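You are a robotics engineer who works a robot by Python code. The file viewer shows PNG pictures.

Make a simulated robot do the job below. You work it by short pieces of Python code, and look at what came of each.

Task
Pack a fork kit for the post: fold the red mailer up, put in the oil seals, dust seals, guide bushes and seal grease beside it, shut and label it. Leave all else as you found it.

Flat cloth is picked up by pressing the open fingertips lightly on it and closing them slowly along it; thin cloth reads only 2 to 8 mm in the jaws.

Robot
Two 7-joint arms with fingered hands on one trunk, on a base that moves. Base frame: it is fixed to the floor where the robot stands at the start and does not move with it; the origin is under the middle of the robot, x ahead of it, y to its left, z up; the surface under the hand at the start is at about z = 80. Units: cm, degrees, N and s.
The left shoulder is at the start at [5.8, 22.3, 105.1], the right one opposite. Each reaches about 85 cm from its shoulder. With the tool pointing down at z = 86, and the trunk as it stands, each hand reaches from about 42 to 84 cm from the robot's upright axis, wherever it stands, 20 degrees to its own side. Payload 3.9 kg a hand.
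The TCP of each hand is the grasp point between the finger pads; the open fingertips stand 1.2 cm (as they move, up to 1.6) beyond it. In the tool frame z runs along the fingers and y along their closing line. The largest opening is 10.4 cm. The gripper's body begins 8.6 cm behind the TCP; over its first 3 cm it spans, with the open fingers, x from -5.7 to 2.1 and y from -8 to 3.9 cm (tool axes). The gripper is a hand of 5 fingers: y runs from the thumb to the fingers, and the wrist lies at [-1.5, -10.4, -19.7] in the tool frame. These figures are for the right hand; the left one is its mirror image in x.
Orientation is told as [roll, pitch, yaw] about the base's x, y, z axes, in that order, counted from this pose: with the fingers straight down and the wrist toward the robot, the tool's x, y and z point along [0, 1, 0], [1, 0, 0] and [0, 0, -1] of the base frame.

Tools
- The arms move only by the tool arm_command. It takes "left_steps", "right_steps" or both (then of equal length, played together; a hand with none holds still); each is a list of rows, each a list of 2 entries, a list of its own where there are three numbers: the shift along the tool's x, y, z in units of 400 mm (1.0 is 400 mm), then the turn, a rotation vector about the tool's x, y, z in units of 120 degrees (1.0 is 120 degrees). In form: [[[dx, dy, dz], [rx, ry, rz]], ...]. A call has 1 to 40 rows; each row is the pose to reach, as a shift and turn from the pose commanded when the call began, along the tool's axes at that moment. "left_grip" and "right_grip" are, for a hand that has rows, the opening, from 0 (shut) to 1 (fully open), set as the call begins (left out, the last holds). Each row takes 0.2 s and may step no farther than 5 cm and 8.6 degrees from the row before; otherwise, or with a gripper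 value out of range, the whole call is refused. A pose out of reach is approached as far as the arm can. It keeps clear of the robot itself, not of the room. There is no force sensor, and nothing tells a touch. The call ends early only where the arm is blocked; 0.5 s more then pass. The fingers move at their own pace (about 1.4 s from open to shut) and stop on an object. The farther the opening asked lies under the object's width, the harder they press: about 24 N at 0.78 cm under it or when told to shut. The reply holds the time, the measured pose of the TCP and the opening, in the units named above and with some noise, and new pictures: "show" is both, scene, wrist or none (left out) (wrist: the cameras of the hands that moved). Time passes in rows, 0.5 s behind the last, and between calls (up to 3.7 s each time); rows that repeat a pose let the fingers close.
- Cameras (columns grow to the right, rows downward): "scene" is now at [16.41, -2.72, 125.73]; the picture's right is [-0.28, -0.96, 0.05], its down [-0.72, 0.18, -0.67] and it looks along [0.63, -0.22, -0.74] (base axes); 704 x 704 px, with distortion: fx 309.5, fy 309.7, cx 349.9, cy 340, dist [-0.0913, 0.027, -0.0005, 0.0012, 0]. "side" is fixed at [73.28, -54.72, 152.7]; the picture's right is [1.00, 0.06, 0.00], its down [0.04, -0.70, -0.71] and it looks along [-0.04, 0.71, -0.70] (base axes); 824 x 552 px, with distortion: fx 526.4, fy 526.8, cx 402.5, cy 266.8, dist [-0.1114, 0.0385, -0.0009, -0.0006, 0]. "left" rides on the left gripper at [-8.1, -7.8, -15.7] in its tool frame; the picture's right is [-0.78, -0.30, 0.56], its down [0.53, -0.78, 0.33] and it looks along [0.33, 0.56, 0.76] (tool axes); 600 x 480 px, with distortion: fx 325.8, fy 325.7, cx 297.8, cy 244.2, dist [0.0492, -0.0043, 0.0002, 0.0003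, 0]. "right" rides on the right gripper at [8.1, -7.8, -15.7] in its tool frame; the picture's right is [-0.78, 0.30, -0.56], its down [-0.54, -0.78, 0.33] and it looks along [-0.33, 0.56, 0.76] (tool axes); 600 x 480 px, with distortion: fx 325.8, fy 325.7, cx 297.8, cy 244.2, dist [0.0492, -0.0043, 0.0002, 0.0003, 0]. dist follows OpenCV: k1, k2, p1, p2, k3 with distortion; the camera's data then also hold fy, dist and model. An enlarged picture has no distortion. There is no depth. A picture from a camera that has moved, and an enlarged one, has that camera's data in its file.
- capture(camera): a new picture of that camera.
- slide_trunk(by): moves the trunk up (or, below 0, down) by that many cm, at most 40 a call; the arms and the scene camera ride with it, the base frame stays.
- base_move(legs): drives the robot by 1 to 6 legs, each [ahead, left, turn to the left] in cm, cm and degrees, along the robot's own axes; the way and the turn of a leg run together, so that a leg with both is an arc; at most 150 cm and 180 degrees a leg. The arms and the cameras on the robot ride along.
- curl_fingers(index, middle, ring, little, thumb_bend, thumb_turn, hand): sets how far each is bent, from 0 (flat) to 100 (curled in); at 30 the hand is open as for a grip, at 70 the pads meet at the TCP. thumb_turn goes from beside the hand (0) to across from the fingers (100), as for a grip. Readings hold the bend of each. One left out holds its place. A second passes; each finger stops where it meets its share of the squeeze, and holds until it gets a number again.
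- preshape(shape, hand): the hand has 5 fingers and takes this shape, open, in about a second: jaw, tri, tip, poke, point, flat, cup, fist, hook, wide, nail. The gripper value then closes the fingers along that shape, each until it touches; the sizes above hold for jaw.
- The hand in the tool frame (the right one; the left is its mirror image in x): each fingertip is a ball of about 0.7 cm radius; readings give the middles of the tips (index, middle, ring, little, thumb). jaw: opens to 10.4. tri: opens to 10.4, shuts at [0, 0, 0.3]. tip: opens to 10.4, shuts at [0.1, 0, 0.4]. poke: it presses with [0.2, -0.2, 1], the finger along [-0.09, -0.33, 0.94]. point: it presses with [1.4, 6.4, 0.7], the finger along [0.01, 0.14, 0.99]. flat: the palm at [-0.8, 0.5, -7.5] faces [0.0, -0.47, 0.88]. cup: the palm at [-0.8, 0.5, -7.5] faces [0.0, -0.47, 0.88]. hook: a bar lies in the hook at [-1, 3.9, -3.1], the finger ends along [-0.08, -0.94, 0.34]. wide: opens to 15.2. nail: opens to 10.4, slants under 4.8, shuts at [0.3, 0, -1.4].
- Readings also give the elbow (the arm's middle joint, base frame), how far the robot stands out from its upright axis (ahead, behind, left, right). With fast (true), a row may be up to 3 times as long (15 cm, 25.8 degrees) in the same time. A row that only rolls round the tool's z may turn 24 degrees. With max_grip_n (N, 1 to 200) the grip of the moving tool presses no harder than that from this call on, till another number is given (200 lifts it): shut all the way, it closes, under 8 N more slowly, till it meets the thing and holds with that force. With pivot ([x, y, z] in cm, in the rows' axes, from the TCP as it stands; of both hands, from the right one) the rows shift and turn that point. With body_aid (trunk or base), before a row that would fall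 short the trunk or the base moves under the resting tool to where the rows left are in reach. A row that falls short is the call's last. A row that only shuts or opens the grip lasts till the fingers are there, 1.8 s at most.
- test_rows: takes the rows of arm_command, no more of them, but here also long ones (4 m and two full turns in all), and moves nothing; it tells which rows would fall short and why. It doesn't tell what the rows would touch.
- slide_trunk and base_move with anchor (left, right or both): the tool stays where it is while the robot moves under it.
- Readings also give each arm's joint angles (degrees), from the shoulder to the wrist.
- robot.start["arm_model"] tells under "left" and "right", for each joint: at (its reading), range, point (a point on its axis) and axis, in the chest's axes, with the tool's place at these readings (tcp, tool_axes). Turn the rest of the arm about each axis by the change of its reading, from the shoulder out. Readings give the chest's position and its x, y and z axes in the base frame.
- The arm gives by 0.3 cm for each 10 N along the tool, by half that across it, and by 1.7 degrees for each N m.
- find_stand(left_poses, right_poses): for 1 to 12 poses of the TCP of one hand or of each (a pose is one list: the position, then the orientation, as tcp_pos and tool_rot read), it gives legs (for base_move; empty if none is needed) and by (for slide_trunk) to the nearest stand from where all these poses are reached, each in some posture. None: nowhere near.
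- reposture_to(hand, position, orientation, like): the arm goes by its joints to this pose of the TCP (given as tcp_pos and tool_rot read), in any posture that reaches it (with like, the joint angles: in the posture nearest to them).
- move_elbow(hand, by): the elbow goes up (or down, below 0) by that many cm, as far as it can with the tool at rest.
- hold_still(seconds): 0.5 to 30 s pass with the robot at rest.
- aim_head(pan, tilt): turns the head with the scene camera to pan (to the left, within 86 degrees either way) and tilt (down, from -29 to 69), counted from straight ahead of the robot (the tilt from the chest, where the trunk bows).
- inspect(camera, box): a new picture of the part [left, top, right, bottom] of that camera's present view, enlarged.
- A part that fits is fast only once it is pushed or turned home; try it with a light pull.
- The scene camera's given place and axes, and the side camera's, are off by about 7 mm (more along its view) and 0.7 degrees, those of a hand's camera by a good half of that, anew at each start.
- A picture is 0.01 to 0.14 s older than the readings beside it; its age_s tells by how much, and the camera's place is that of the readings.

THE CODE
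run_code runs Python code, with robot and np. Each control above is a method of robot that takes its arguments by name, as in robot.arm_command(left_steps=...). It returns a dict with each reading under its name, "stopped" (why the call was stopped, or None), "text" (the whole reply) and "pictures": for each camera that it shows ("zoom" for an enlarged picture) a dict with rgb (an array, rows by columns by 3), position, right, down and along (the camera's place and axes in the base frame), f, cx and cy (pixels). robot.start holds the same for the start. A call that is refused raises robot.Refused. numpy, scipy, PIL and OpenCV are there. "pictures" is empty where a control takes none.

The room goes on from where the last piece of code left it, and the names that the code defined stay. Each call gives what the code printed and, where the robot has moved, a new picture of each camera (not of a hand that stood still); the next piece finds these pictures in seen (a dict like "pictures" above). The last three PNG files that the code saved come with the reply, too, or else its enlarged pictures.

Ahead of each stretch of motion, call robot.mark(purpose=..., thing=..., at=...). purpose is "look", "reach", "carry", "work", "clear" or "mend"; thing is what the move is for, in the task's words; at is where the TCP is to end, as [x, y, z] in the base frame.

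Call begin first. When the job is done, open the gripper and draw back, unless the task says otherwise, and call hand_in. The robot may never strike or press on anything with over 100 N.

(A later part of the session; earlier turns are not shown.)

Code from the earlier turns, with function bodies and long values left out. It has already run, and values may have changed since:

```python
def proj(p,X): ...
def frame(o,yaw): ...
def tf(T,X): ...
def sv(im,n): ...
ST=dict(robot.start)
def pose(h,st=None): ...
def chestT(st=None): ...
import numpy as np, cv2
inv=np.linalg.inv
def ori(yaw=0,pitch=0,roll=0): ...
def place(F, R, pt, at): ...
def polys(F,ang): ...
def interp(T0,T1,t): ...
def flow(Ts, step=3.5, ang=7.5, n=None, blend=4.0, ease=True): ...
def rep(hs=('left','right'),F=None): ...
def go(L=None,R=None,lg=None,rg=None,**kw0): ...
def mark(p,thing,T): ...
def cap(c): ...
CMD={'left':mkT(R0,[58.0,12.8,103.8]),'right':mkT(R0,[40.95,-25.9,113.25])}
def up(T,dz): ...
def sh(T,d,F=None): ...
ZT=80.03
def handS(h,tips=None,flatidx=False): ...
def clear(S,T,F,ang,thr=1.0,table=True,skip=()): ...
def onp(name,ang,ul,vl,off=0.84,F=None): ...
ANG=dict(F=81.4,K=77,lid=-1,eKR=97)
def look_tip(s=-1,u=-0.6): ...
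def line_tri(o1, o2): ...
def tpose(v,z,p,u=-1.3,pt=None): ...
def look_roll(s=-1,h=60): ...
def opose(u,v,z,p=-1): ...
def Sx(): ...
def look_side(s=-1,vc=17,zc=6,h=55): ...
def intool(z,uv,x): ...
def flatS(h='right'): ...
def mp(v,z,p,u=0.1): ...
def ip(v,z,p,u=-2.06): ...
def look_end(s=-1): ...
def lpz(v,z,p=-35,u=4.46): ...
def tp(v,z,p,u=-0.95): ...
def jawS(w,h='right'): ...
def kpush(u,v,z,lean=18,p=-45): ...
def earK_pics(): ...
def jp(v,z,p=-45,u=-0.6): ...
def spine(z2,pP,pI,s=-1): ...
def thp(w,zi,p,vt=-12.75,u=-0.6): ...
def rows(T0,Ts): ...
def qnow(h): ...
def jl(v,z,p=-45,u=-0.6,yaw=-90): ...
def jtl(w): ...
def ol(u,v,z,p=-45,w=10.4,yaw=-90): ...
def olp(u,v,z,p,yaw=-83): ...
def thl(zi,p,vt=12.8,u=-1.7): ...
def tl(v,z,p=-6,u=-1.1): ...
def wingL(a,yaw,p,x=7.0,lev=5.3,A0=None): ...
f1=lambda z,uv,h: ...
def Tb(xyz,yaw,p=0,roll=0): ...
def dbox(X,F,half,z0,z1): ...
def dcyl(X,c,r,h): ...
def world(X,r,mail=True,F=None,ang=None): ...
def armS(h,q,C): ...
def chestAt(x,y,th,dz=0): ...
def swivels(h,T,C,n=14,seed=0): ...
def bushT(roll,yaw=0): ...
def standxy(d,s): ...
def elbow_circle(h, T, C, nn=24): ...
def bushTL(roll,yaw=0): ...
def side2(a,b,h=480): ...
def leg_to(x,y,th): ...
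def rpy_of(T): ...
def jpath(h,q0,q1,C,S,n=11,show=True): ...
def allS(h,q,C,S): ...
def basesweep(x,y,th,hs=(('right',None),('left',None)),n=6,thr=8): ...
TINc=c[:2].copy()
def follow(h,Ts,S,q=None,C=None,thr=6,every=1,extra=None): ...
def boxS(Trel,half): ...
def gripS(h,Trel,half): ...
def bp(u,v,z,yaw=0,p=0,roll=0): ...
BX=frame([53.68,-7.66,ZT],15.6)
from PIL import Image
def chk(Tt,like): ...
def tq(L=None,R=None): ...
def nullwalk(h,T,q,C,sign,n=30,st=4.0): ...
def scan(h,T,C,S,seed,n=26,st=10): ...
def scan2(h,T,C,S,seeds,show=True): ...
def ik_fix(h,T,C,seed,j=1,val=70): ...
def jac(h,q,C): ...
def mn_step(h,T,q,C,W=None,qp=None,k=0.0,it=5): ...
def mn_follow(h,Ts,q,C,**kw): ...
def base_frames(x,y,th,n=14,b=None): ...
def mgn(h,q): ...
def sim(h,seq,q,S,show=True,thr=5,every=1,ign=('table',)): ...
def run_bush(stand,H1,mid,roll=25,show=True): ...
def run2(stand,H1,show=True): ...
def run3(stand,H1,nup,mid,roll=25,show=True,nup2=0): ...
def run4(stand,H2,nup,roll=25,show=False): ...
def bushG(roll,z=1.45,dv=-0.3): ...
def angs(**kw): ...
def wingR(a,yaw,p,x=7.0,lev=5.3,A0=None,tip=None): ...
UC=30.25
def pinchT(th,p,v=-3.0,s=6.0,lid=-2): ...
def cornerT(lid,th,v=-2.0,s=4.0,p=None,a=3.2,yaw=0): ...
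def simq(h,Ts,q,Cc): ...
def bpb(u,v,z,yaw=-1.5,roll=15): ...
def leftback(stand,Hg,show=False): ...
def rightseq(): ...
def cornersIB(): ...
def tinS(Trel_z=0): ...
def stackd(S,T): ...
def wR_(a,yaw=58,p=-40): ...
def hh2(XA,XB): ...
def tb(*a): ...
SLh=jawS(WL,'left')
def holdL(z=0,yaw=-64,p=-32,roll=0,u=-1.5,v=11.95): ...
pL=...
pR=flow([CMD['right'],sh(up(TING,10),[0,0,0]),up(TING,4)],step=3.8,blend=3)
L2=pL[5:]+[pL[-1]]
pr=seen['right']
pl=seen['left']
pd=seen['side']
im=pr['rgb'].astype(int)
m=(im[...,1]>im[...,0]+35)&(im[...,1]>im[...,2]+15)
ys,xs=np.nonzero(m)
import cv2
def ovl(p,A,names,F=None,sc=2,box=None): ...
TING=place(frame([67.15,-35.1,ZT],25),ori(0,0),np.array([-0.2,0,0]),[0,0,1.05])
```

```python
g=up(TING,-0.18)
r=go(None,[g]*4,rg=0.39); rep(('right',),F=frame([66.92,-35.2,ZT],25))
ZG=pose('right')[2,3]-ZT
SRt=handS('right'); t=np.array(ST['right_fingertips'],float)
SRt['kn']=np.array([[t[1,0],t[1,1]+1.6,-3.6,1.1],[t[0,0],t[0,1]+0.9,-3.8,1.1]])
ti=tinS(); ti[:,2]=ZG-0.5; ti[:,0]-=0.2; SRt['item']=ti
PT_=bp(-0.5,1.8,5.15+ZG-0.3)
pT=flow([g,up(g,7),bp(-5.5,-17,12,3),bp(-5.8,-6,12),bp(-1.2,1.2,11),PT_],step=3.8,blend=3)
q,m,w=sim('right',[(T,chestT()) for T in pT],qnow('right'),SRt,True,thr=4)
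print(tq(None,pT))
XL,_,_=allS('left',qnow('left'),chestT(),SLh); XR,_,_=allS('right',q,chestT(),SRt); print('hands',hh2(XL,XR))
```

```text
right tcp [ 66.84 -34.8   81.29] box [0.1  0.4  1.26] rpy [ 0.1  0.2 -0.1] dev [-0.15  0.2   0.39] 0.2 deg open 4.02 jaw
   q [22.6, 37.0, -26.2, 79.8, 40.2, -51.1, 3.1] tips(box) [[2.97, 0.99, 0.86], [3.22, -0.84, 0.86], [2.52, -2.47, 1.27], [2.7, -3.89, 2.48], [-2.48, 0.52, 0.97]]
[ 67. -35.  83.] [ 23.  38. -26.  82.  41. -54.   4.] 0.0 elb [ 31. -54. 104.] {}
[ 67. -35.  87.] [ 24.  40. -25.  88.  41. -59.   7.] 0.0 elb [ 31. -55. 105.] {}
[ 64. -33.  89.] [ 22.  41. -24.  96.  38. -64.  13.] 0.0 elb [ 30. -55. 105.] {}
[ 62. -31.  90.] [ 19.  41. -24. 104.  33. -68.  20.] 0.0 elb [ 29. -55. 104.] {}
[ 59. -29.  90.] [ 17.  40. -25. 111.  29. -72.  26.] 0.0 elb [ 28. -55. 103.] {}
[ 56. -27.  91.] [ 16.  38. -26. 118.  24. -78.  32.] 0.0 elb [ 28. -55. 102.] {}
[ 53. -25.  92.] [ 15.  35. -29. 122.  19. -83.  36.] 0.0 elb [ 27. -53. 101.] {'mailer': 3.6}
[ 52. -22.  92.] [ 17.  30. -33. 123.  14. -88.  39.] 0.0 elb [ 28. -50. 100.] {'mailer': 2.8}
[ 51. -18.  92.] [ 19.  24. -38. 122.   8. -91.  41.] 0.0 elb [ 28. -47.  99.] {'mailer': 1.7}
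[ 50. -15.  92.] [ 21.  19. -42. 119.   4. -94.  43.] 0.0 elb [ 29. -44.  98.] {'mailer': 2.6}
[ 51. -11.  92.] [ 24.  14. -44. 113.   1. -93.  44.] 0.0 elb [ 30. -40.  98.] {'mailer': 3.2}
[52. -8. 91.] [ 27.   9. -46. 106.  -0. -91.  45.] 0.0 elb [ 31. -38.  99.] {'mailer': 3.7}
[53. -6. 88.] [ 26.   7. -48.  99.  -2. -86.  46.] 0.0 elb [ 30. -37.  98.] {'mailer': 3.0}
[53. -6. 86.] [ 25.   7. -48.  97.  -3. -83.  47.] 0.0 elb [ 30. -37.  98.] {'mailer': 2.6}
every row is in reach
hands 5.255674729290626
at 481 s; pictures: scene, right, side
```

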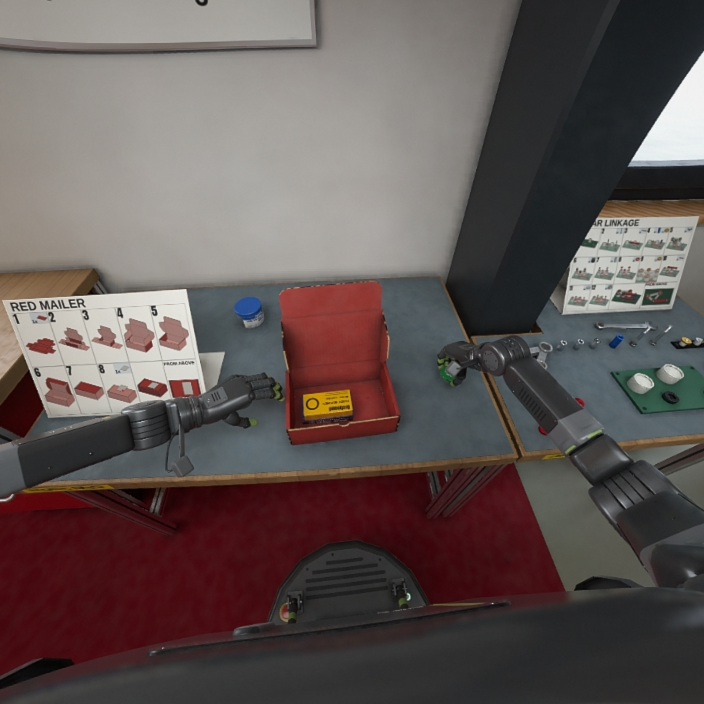

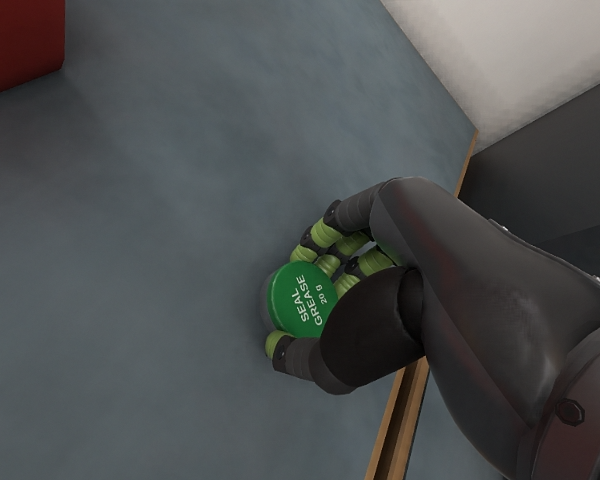

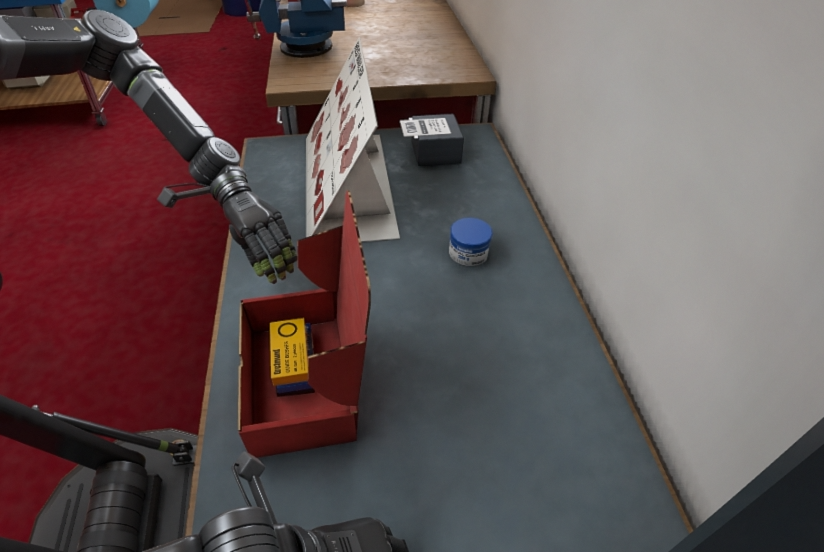

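```python
PT_=bp(-0.75,2.2,5.15+ZG-0.25)
pT=[g]+flow([g,up(g,7),bp(-6,-17,12,3),bp(-6.2,-6,12),bp(-1.4,1.6,11),PT_],step=3.7,blend=3)
mark('carry','seal grease',PT_)
r=go(None,pT,rg=0.34); rep(('right',))
```

```text
right tcp [52.17 -5.69 86.63] box [-0.92  2.3   6.6 ] rpy [-0.1 -0.5  0.3] dev [-0.17  0.1   0.44] 0.6 deg open 4.06 jaw
   q [26.7, 8.2, -50.9, 97.6, -2.5, -83.4, 49.7] tips(box) [[1.95, 2.92, 6.23], [2.21, 1.25, 6.27], [1.51, -0.41, 6.67], [1.7, -1.96, 7.87], [-3.66, 2.39, 6.24]]
at 484 s; pictures: scene, right, side
```

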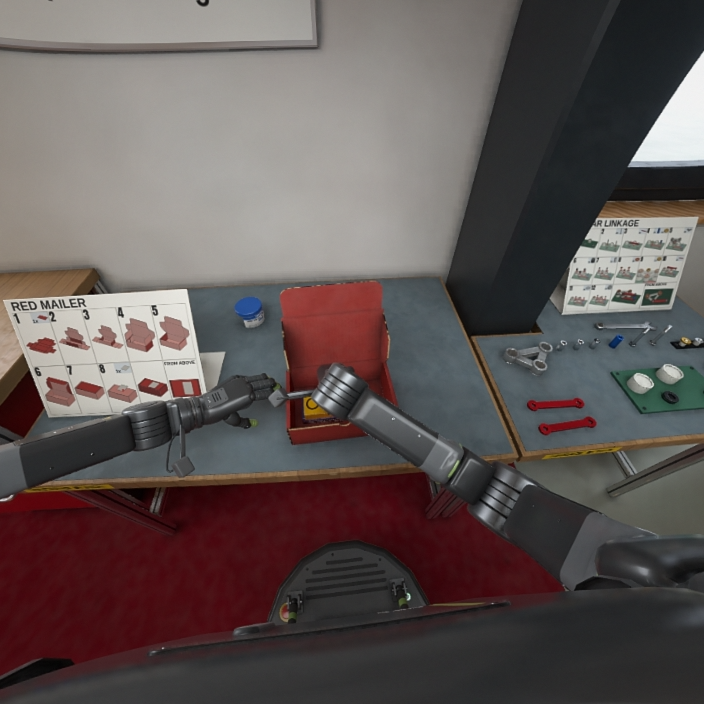

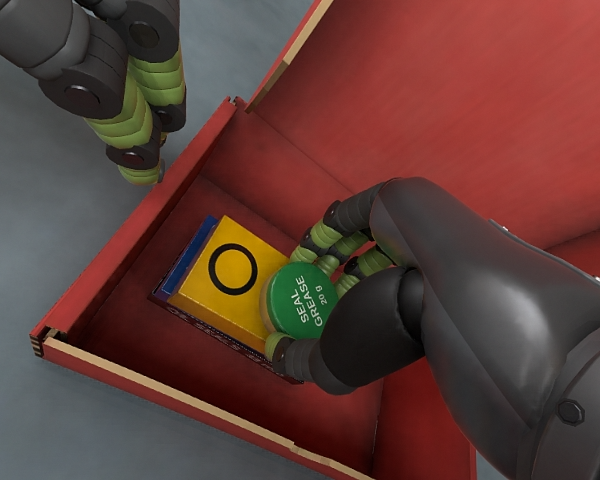

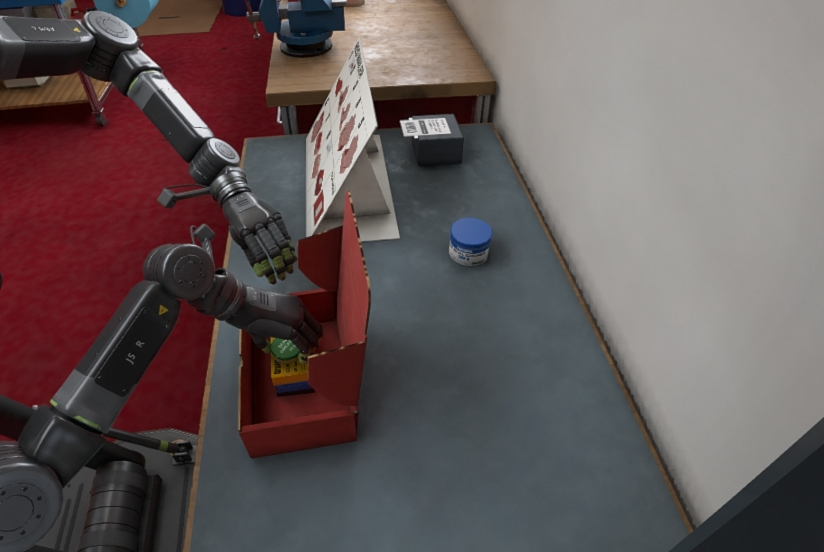

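```python
pr=seen['right']
im=ovl(pr,ANG,['F','PL','wL','K'],sc=3,box=(0,0,400,480))
tipw=tf(pose('left'),np.array(ST['left_fingertips'],float))
for t_ in tipw[:2]:
    uv=(proj(pr,t_)[0]+0.5)*3-0.5; cv2.circle(im,(int(uv[0]),int(uv[1])),4,(255,255,0),-1)
sv(im,'a')
for uv in [(30,333),(229,98),(48,325),(237,107)]: print(tf(inv(BX),f1(pr,uv,ZT+8.07)).round(2))
```

```text
[-7.45 11.99  8.07]
[ 7.87 11.76  8.07]
[-7.04 11.73  8.07]
[ 7.7  11.11  8.07]
at 484 s; pictures: a.png
```

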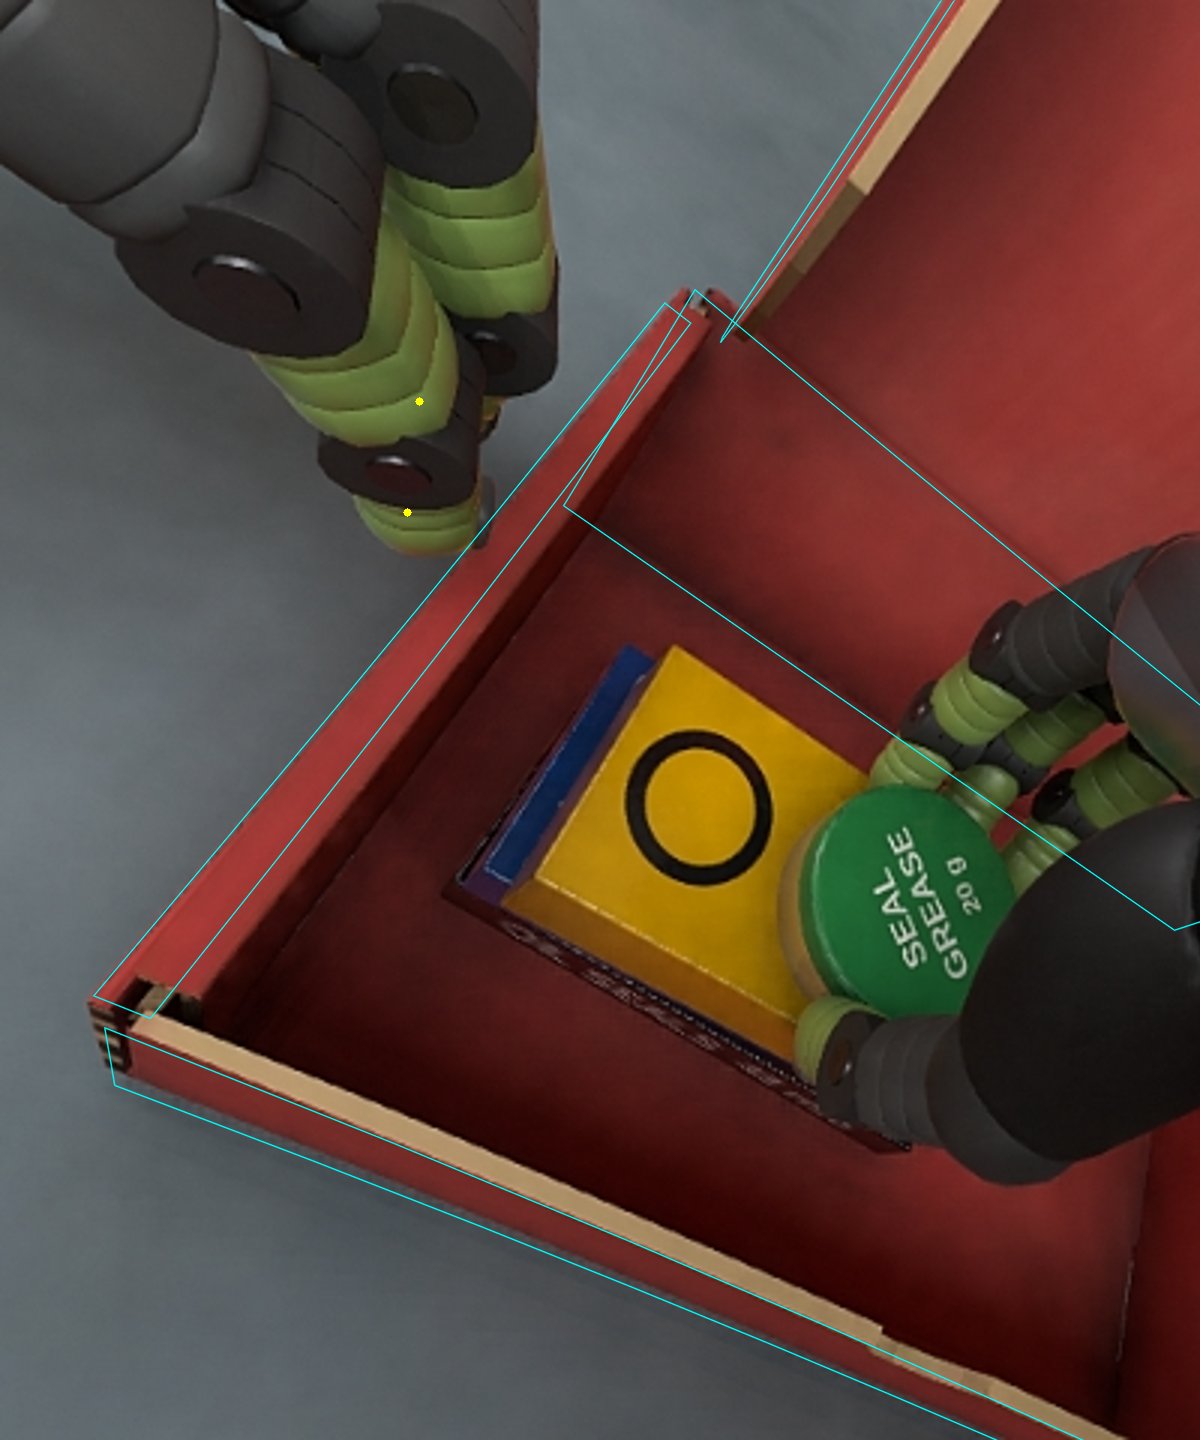

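```python
BX=BX@frame([0.2,-0.05,0],-0.3)
C=chestT()
VP=-3.0
def pinchT(th,p,v=VP,s=6.0,lid=-2,K=85):
    A=angs(tuck=th,lid=lid,K=K)
    X=onp('tuck',A,UC+s,v,0)
    return place(BX,ori(0,p),np.array([0,0,0.4]),X),A
rel=up(CMD['right'],-0.15)
pc=[rel,rel]+flow([rel,bp(-1.5,1.5,14)],step=3.6)
p0=pinchT(2,-18)[0]
pr_=flow([pc[-1],bp(-1.5,-1.5,26,0,-12),bp(3,VP,33,0,-18),sh(up(p0,4),[-0.6,0,0],BX),p0],step=3.9,blend=3)
q=mn_follow('right',pc,qnow('right'),C)
SR4=jawS(4.2,'right'); SR0=jawS(0.2,'right')
q,m,w=sim('right',[(T,C) for T in pr_],q,SR4,True,thr=4)
print('--')
PP=lambda a: np.interp(a,[2,20,45,70,95],[-18,-42,-60,-70,-80])
pp=[pinchT(a,PP(a))[0] for a in [6,11,17,24,32,41,50,59,68,77,86,95]]
q,m,w=sim('right',[(T,C) for T in pp],q,SR0,True,thr=4,ign=('table','mailer'))
for a in (2,20,45,70,95):
    T,A=pinchT(a,PP(a)); print(a,clear(SR0,T,BX,A,thr=0.3))
qpin=q.copy()
```

```text
[52. -7. 96.] [ 32.   9. -47. 110.   2. -98.  46.] 0.0 elb [ 33. -36. 100.] {}
[ 52.  -8. 100.] [  34.   10.  -46.  115.    1. -102.   46.] 0.0 elb [ 34. -37. 101.] {}
[ 53.  -9. 104.] [  37.   10.  -45.  120.    1. -105.   45.] 0.0 elb [ 35. -37. 102.] {}
[ 54.  -9. 107.] [  40.   10.  -43.  122.    2. -106.   43.] 0.0 elb [ 37. -37. 103.] {}
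[ 56. -10. 110.] [  44.   10.  -41.  120.    3. -106.   42.] 0.0 elb [ 38. -36. 105.] {}
[ 59.  -9. 113.] [  48.   10.  -39.  116.    5. -103.   40.] 0.0 elb [ 40. -36. 107.] {}
[ 62.  -8. 113.] [ 50.   9. -38. 108.   6. -98.  38.] 0.0 elb [ 41. -35. 108.] {'mailer': 3.1}
[ 65.  -8. 111.] [ 49.   9. -38. 103.   5. -91.  38.] 0.0 elb [ 40. -35. 107.] {'mailer': 2.0}
[ 65.  -8. 109.] [ 48.  10. -39. 102.   4. -89.  39.] 0.0 elb [ 40. -36. 107.] {'mailer': 1.6}
--
[ 65.  -8. 109.] [ 45.  11. -40. 106.  -0. -86.  41.] 0.0 elb [ 39. -37. 105.] {}
[ 64.  -8. 109.] [ 41.  13. -42. 110.  -7. -81.  44.] 0.0 elb [ 38. -38. 104.] {}
[ 63.  -8. 109.] [ 37.  15. -45. 113. -16. -74.  48.] 0.0 elb [ 36. -40. 102.] {}
[ 63.  -8. 109.] [ 33.  17. -47. 114. -25. -69.  53.] 0.0 elb [ 34. -41. 101.] {}
[ 62.  -9. 108.] [ 29.  18. -48. 115. -35. -64.  58.] 0.0 elb [ 32. -42. 100.] {}
[ 61.  -9. 108.] [ 25.  19. -49. 115. -46. -59.  65.] 0.0 elb [ 30. -43.  99.] {}
[ 60.  -9. 107.] [ 21.  19. -50. 113. -56. -55.  72.] 0.0 elb [ 29. -44.  98.] {}
[ 60.  -9. 107.] [ 19.  19. -51. 112. -65. -53.  78.] 0.0 elb [ 28. -44.  98.] {}
[ 59.  -9. 106.] [ 17.  20. -51. 109. -74. -52.  85.] 0.0 elb [ 27. -44.  98.] {}
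[ 59.  -9. 105.] [ 16.  20. -53. 106. -82. -53.  93.] 0.0 elb [ 26. -45.  97.] {}
[ 58. -10. 104.] [ 16.  20. -54. 103. -90. -54. 101.] 0.0 elb [ 26. -45.  97.] {}
[ 58. -10. 103.] [ 16.  20. -56.  98. -97. -57. 108.] 0.0 elb [ 26. -44.  97.] {}
2 {'f0:tuck': -0.2, 'f1:tuck': 0.0, 'f2:tuck': -0.0, 'f3:tuck': 0.1, 'thumb:tuck': -0.2}
20 {'f0:tuck': -0.3, 'f1:tuck': 0.0, 'f2:tuck': -0.1, 'f3:tuck': 0.1, 'thumb:tuck': -0.3}
45 {'f0:tuck': -0.1, 'f1:tuck': 0.0, 'f2:tuck': -0.0, 'f3:tuck': 0.1, 'thumb:tuck': -0.2}
70 {'f0:tuck': 0.1, 'f1:tuck': 0.1, 'f2:tuck': 0.1, 'f3:tuck': 0.3, 'thumb:tuck': -0.2}
95 {'f0:tuck': 0.1, 'f1:tuck': 0.1, 'f2:tuck': 0.2, 'thumb:tuck': -0.2}
at 484 s; pictures: none, as the robot has not moved
```

```python
mark('clear','seal grease',pc[-1])
r=go(None,pc,rg=0.62)
CMD['right']=pose('right'); CMD['left']=pose('left')
TIPLi=np.array(ST['left_fingertips'][0],float)
pr_=flow([CMD['right'],bp(-1.5,-1.5,26,0,-12),bp(3,VP,33,0,-18),sh(up(p0,4),[-0.6,0,0],BX),p0],step=3.9,blend=3)
HL0=holdL(0.4,v=11.93); HL=holdL(-0.5,v=11.93); c0=CMD['left']; n=len(pr_)
L=[interp(c0,HL0,min(1,(i+1)/4)) if i<4 else interp(HL0,HL,min(1,(i-3)/3)) for i in range(n)]
mark('reach','tuck flap of the mailer',p0)
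r=go(L,pr_,rg=0.4); rep()
```

```text
left tcp [47.17  6.52 86.69] box [-2.74 15.44  6.66] rpy [  0.3 -32.3 -64.1] dev [-0.04 -0.09  0.19] 0.4 deg open 7.08 jaw
   q [50.9, 55.1, -92.4, 93.8, 8.1, 17.3, 47.1] tips(box) [[-1.57, 11.83, 8.53], [-0.11, 12.55, 8.52], [1.33, 13.48, 8.94], [2.18, 14.87, 9.92], [-4.28, 18.6, 4.09]]
right tcp [ 65.09  -7.86 108.98] box [10.75 -3.15 28.95] rpy [ -0.1 -17.8   0.1] dev [ 0.06 -0.15  0.05] 0.2 deg open 4.21 jaw
   q [51.1, 13.4, -44.2, 101.8, 8.0, -88.6, 44.3] tips(box) [[13.6, -2.52, 29.44], [13.53, -4.27, 29.44], [13.54, -5.91, 29.85], [13.31, -7.36, 31.08], [8.07, -3.08, 27.81]]
at 489 s; pictures: scene, right, left, side
```

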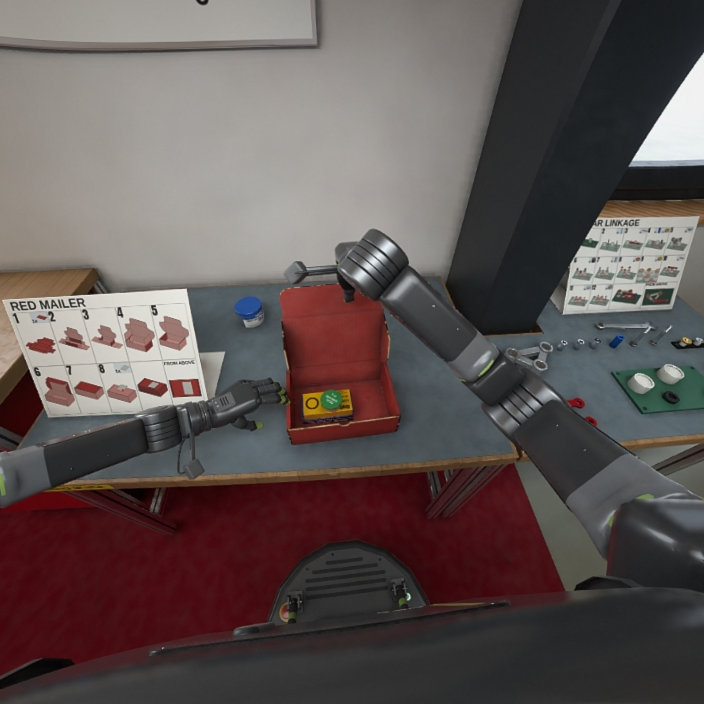

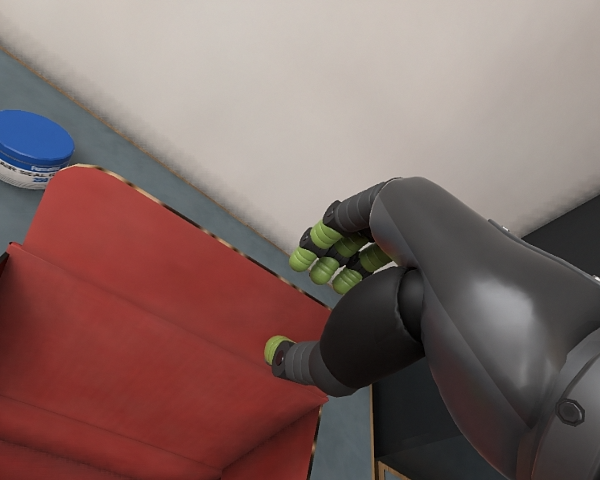

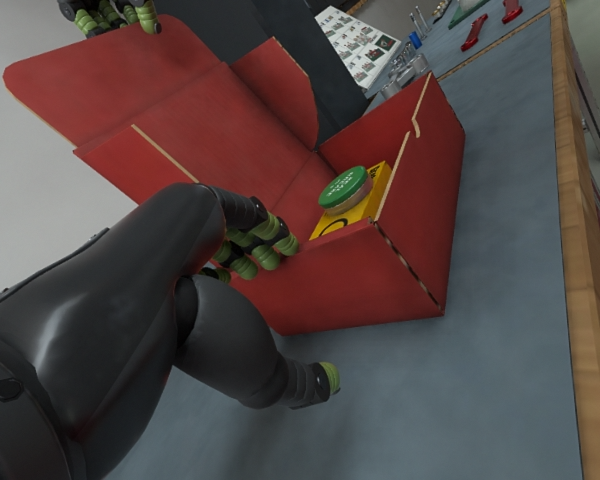

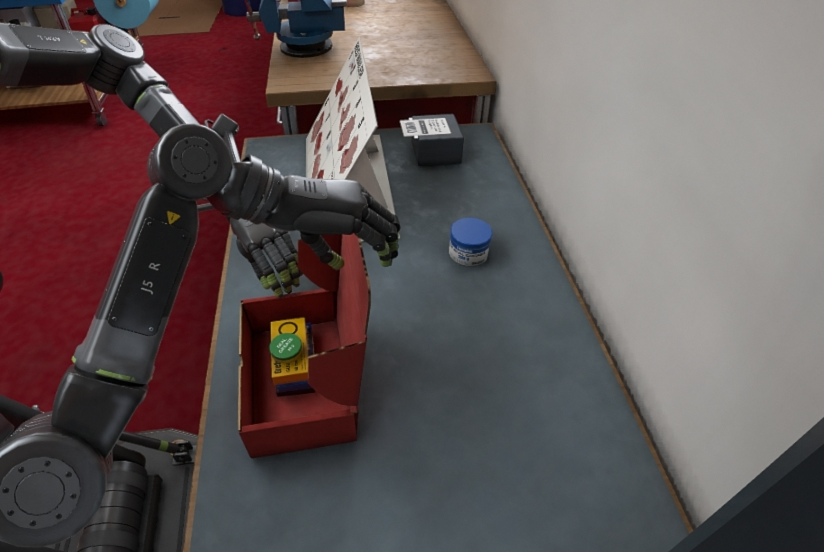

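```python
pr=seen['right']; pl=seen['left']
sv(ovl(pr,ANG,['tuck','lid'],sc=2),'a'); sv(ovl(pl,ANG,['tuck','lid','F','PL','wR','wL'],sc=2),'b')
```

```text
at 489 s; pictures: a.png, b.png
```

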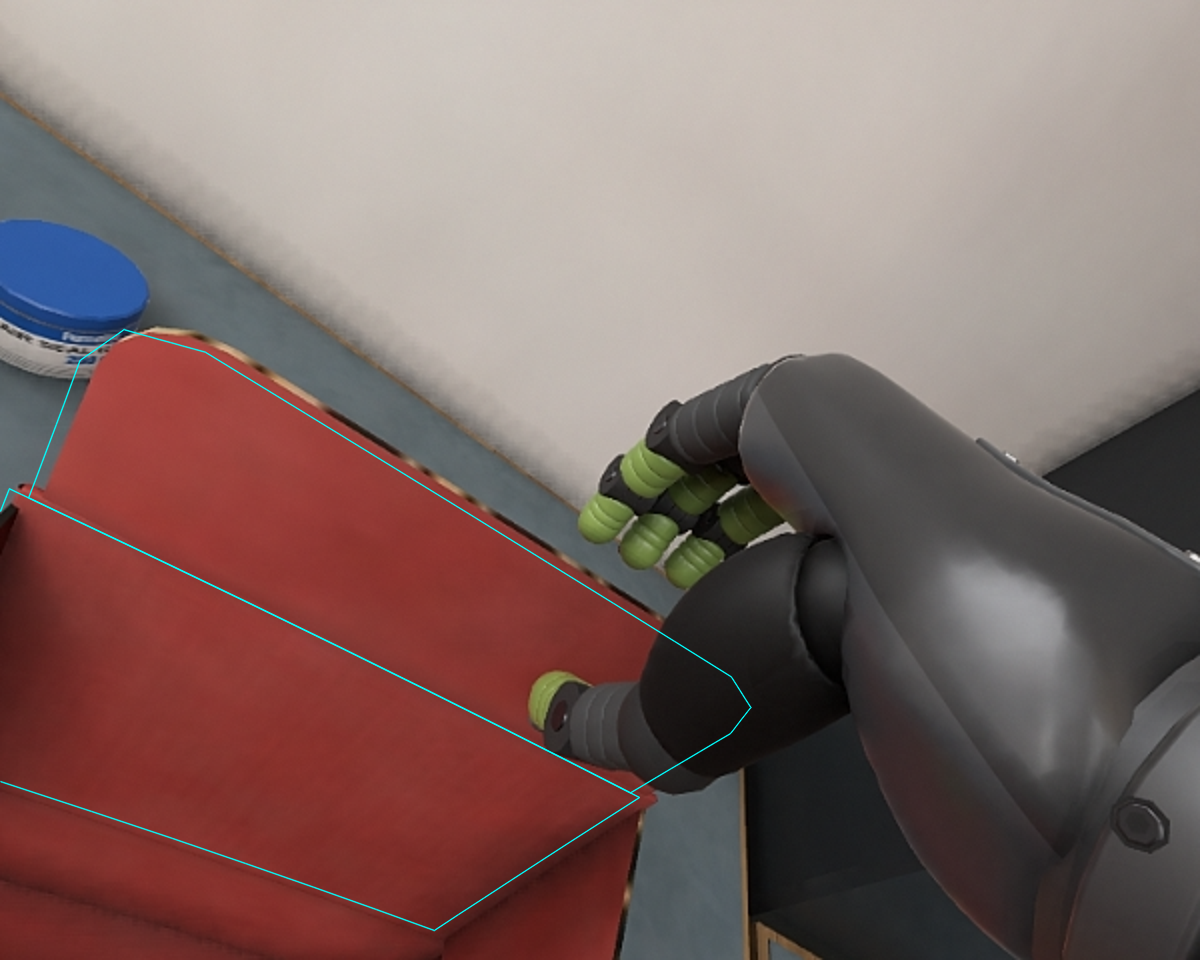

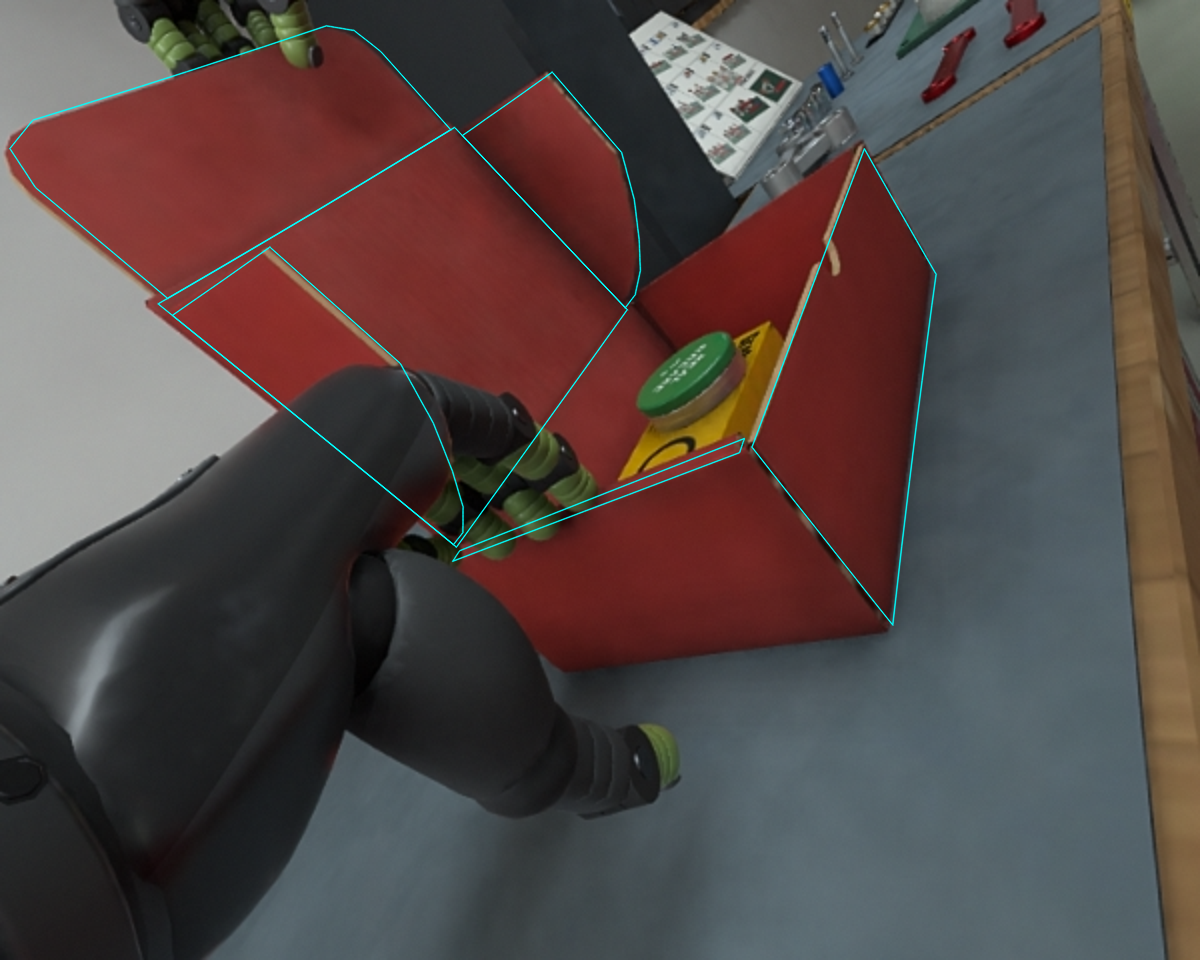

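```python
SP=5.6
def pin(a,p=None): return sh(pinchT(a,PP(a) if p is None else p,s=SP)[0],[0.2,0,0],BX)
HL=up(CMD['left'],-0.5)
g=pin(2)
mark('reach','tuck flap of the mailer',g)
r=go([HL]*4,[g]*4,rg=0.0); rep()
pp=[pin(a) for a in [6,11,17,24,32,41,50]]
mark('work','tuck flap of the mailer',pin(95))
r=go([HL]*len(pp),pp); rep()
```

```text
left tcp [47.31  6.53 86.5 ] box [-2.6  15.42  6.47] rpy [  0.3 -33.  -64.4] dev [ 0.1  -0.12  0.5 ] 1.1 deg open 6.93 jaw
   q [50.0, 54.8, -91.6, 92.9, 8.4, 18.3, 46.4] tips(box) [[-1.51, 11.83, 8.43], [-0.05, 12.59, 8.52], [1.44, 13.46, 8.79], [2.3, 14.86, 9.76], [-4.11, 18.55, 3.85]]
right tcp [ 65.29  -7.81 108.62] box [10.96 -3.16 28.59] rpy [  0.1 -17.9  -0.2] dev [ 0.1  -0.16  0.09] 0.2 deg open 1.19 jaw
   q [50.8, 13.4, -44.3, 101.4, 7.7, -87.9, 44.5] tips(box) [[12.24, -2.57, 28.56], [12.22, -4.22, 28.6], [12.03, -5.87, 28.92], [11.83, -7.27, 30.09], [9.59, -3.06, 27.84]]
left tcp [47.29  6.69 86.64] box [-2.58 15.58  6.61] rpy [  0.5 -33.1 -64.3] dev [0.13 0.04 0.64] 1.2 deg open 7.04 jaw
   q [49.9, 54.8, -91.5, 92.8, 8.4, 18.3, 46.4] tips(box) [[-1.56, 11.99, 8.64], [0.01, 12.73, 8.63], [1.46, 13.63, 8.95], [2.39, 14.92, 9.9], [-4.09, 18.7, 3.99]]
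right tcp [ 60.6   -8.84 107.49] box [ 6.16 -2.92 27.46] rpy [ -1.2 -62.3   0.8] dev [-0.07  0.08  0.55] 0.7 deg open 0.02 jaw
   q [27.6, 22.6, -57.2, 112.3, -55.0, -61.0, 76.1] tips(box) [[6.68, -2.71, 27.72], [6.79, -4.06, 27.68], [6.54, -5.69, 27.98], [5.47, -7.22, 28.7], [5.97, -2.91, 26.69]]
at 492 s; pictures: scene, right, side
```

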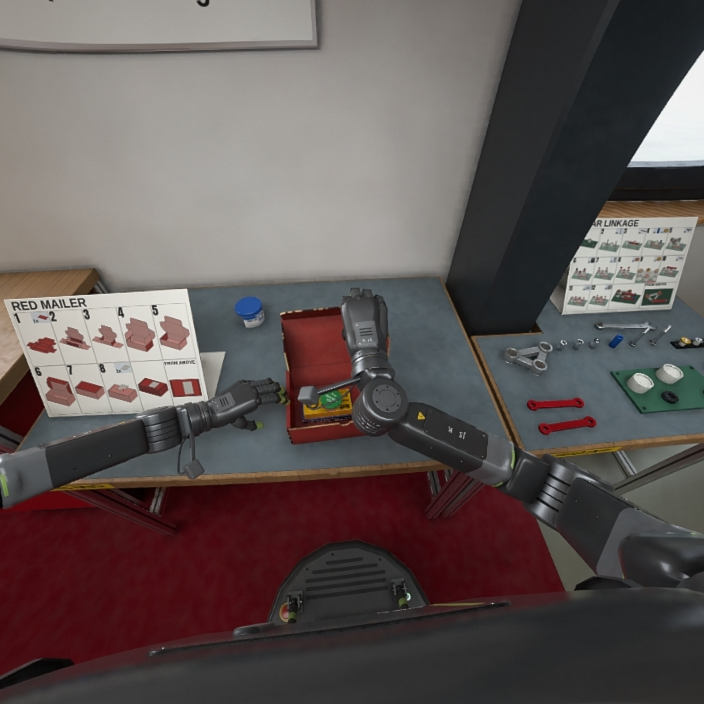

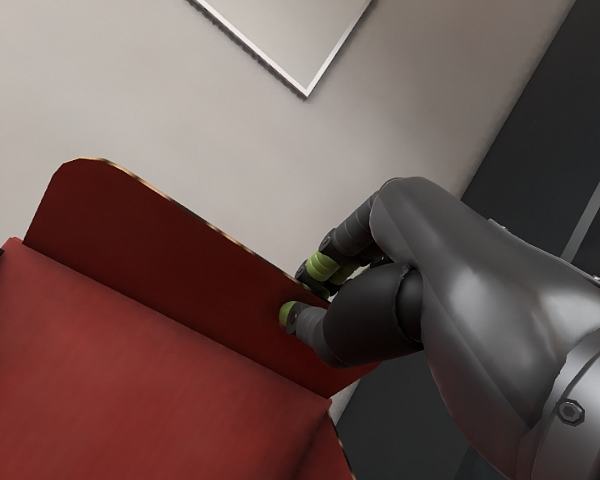

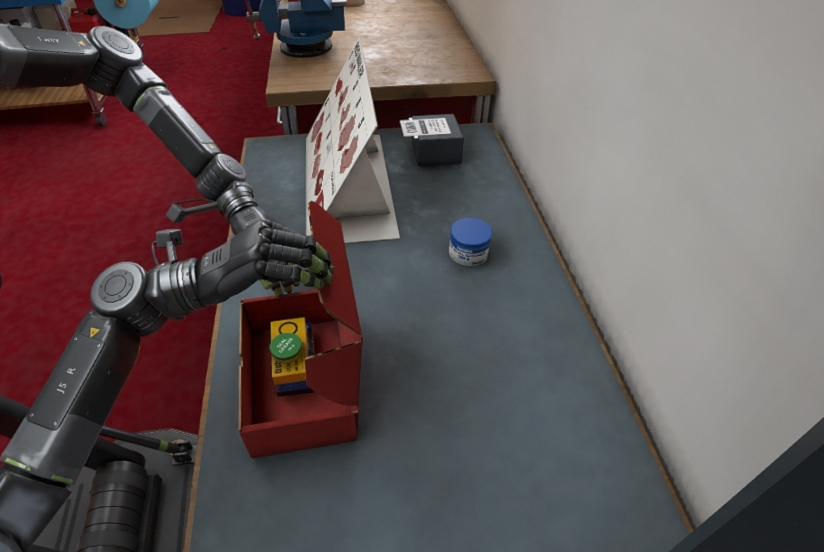

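```python
pr=seen['right']; pl=cap('left'); pd=seen['side']
A=angs(tuck=45,lid=0)
sv(ovl(pr,A,['tuck','lid'],sc=2),'a'); sv(ovl(pl,A,['tuck','lid','F','PL','wR','wL'],sc=2),'b'); sv(ovl(pd,A,['tuck','lid','F','PL','wR','wL'],sc=3,box=(220,180,420,470)),'c')
```

```text
at 492 s; pictures: a.png, b.png, c.png
```

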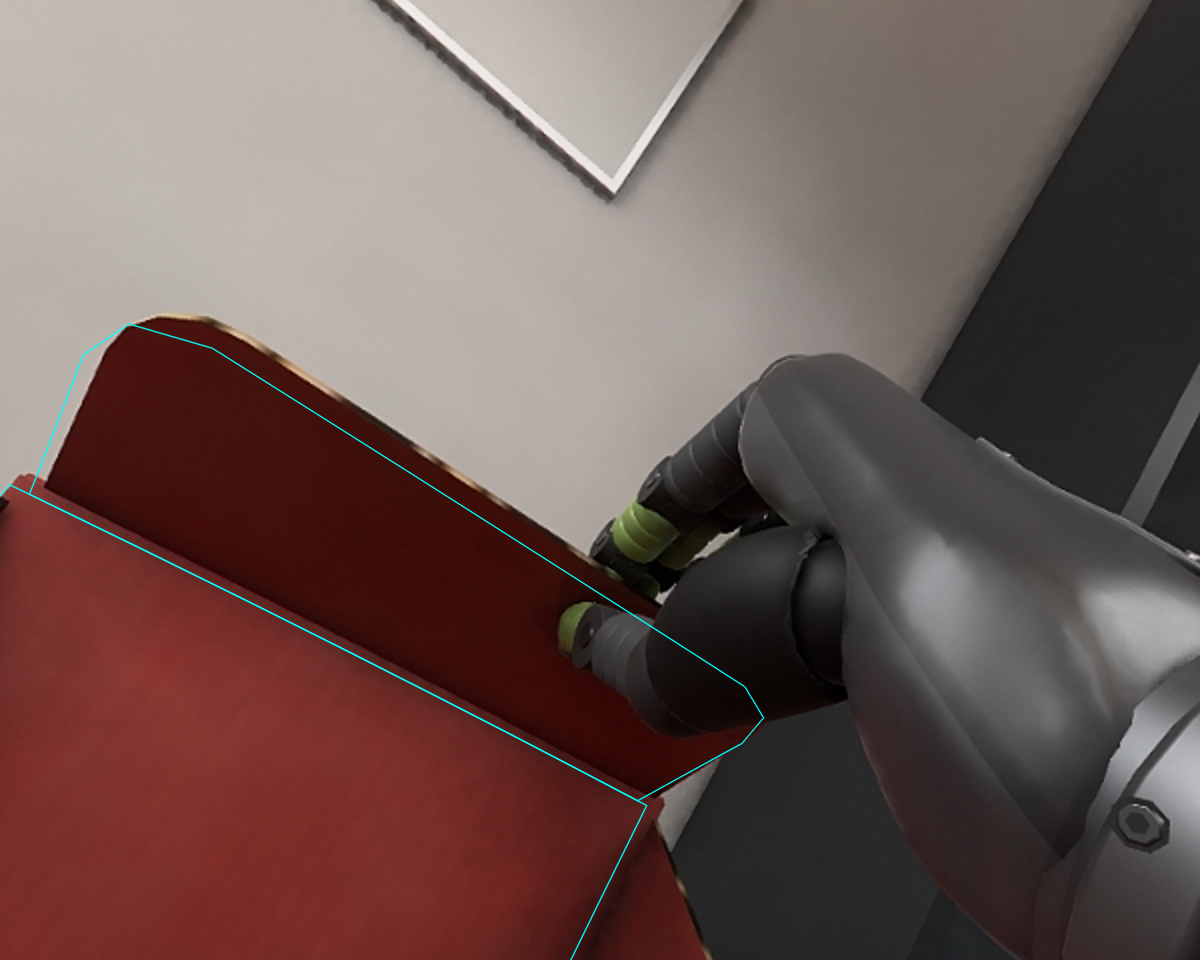

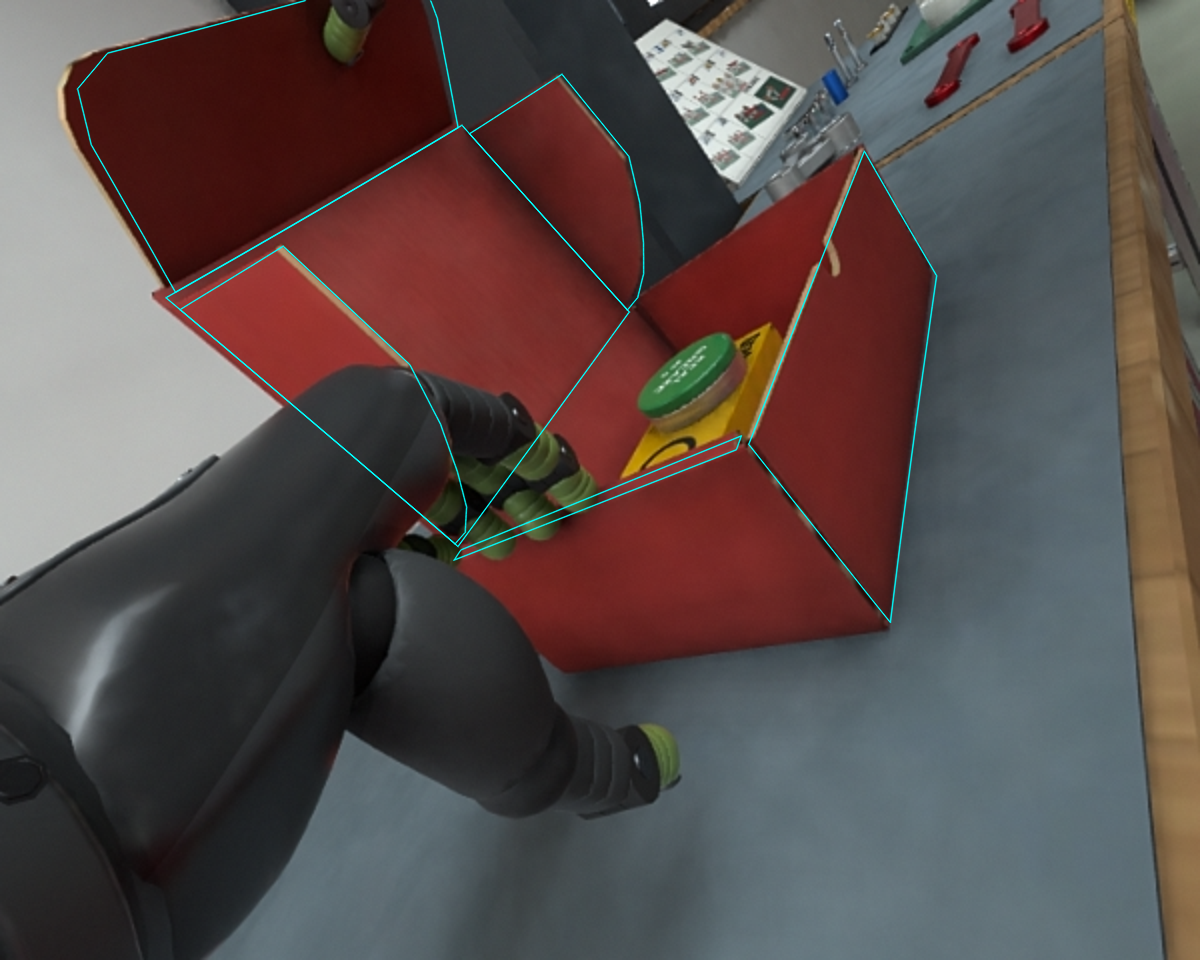

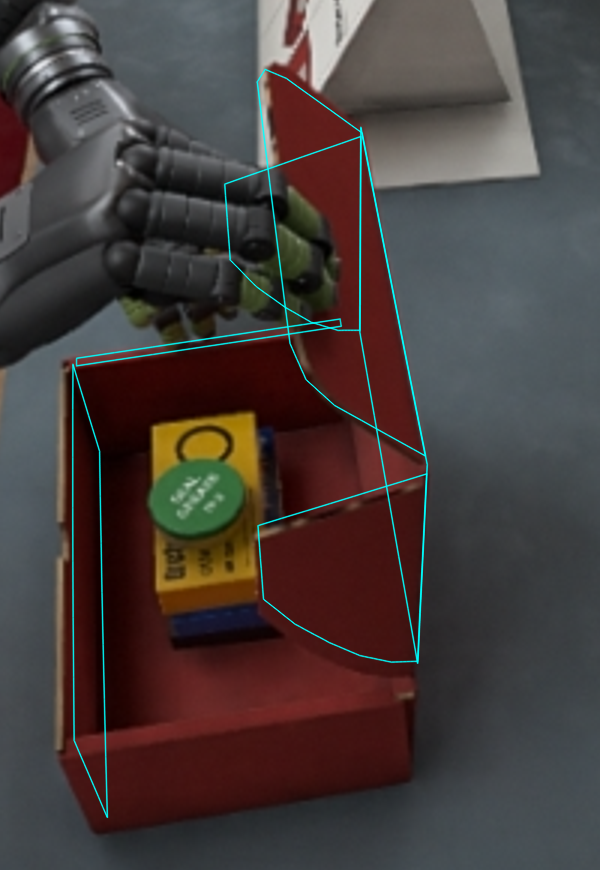

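```python
PP=lambda a: np.interp(a,[2,20,45,70,100],[-18,-42,-60,-70,-80])
pp=[pin(a) for a in [59,68,77,86,94,100]]
mark('work','tuck flap of the mailer',pp[-1])
r=go([HL]*len(pp),pp); rep()
pr=cap('right'); pl=cap('left'); pd=cap('side')
A=angs(tuck=92,lid=-1)
sv(ovl(pr,A,['tuck','lid'],sc=2),'a'); sv(ovl(pl,A,['tuck','lid','F','PL','wR','wL'],sc=2),'b')
```

```text
left tcp [47.33  6.65 86.65] box [-2.55 15.53  6.62] rpy [  0.5 -33.1 -64.3] dev [ 0.15 -0.01  0.65] 1.2 deg open 6.88 jaw
   q [49.9, 54.8, -91.5, 92.8, 8.4, 18.3, 46.3] tips(box) [[-1.51, 11.97, 8.54], [-0.09, 12.69, 8.49], [1.49, 13.59, 8.96], [2.42, 14.87, 9.91], [-4.06, 18.65, 4.0]]
right tcp [ 58.64  -9.3  102.81] box [ 4.15 -2.84 22.78] rpy [ -1.1 -80.3   1.1] dev [-0.14  0.16  0.4 ] 0.4 deg open 0.08 jaw
   q [22.9, 22.6, -64.7, 96.5, -92.1, -64.5, 108.2] tips(box) [[4.43, -2.64, 23.05], [4.48, -3.93, 23.17], [4.14, -5.6, 23.26], [3.02, -7.06, 23.6], [4.21, -2.83, 21.99]]
at 494 s; pictures: scene, right, side, a.png, b.png
```

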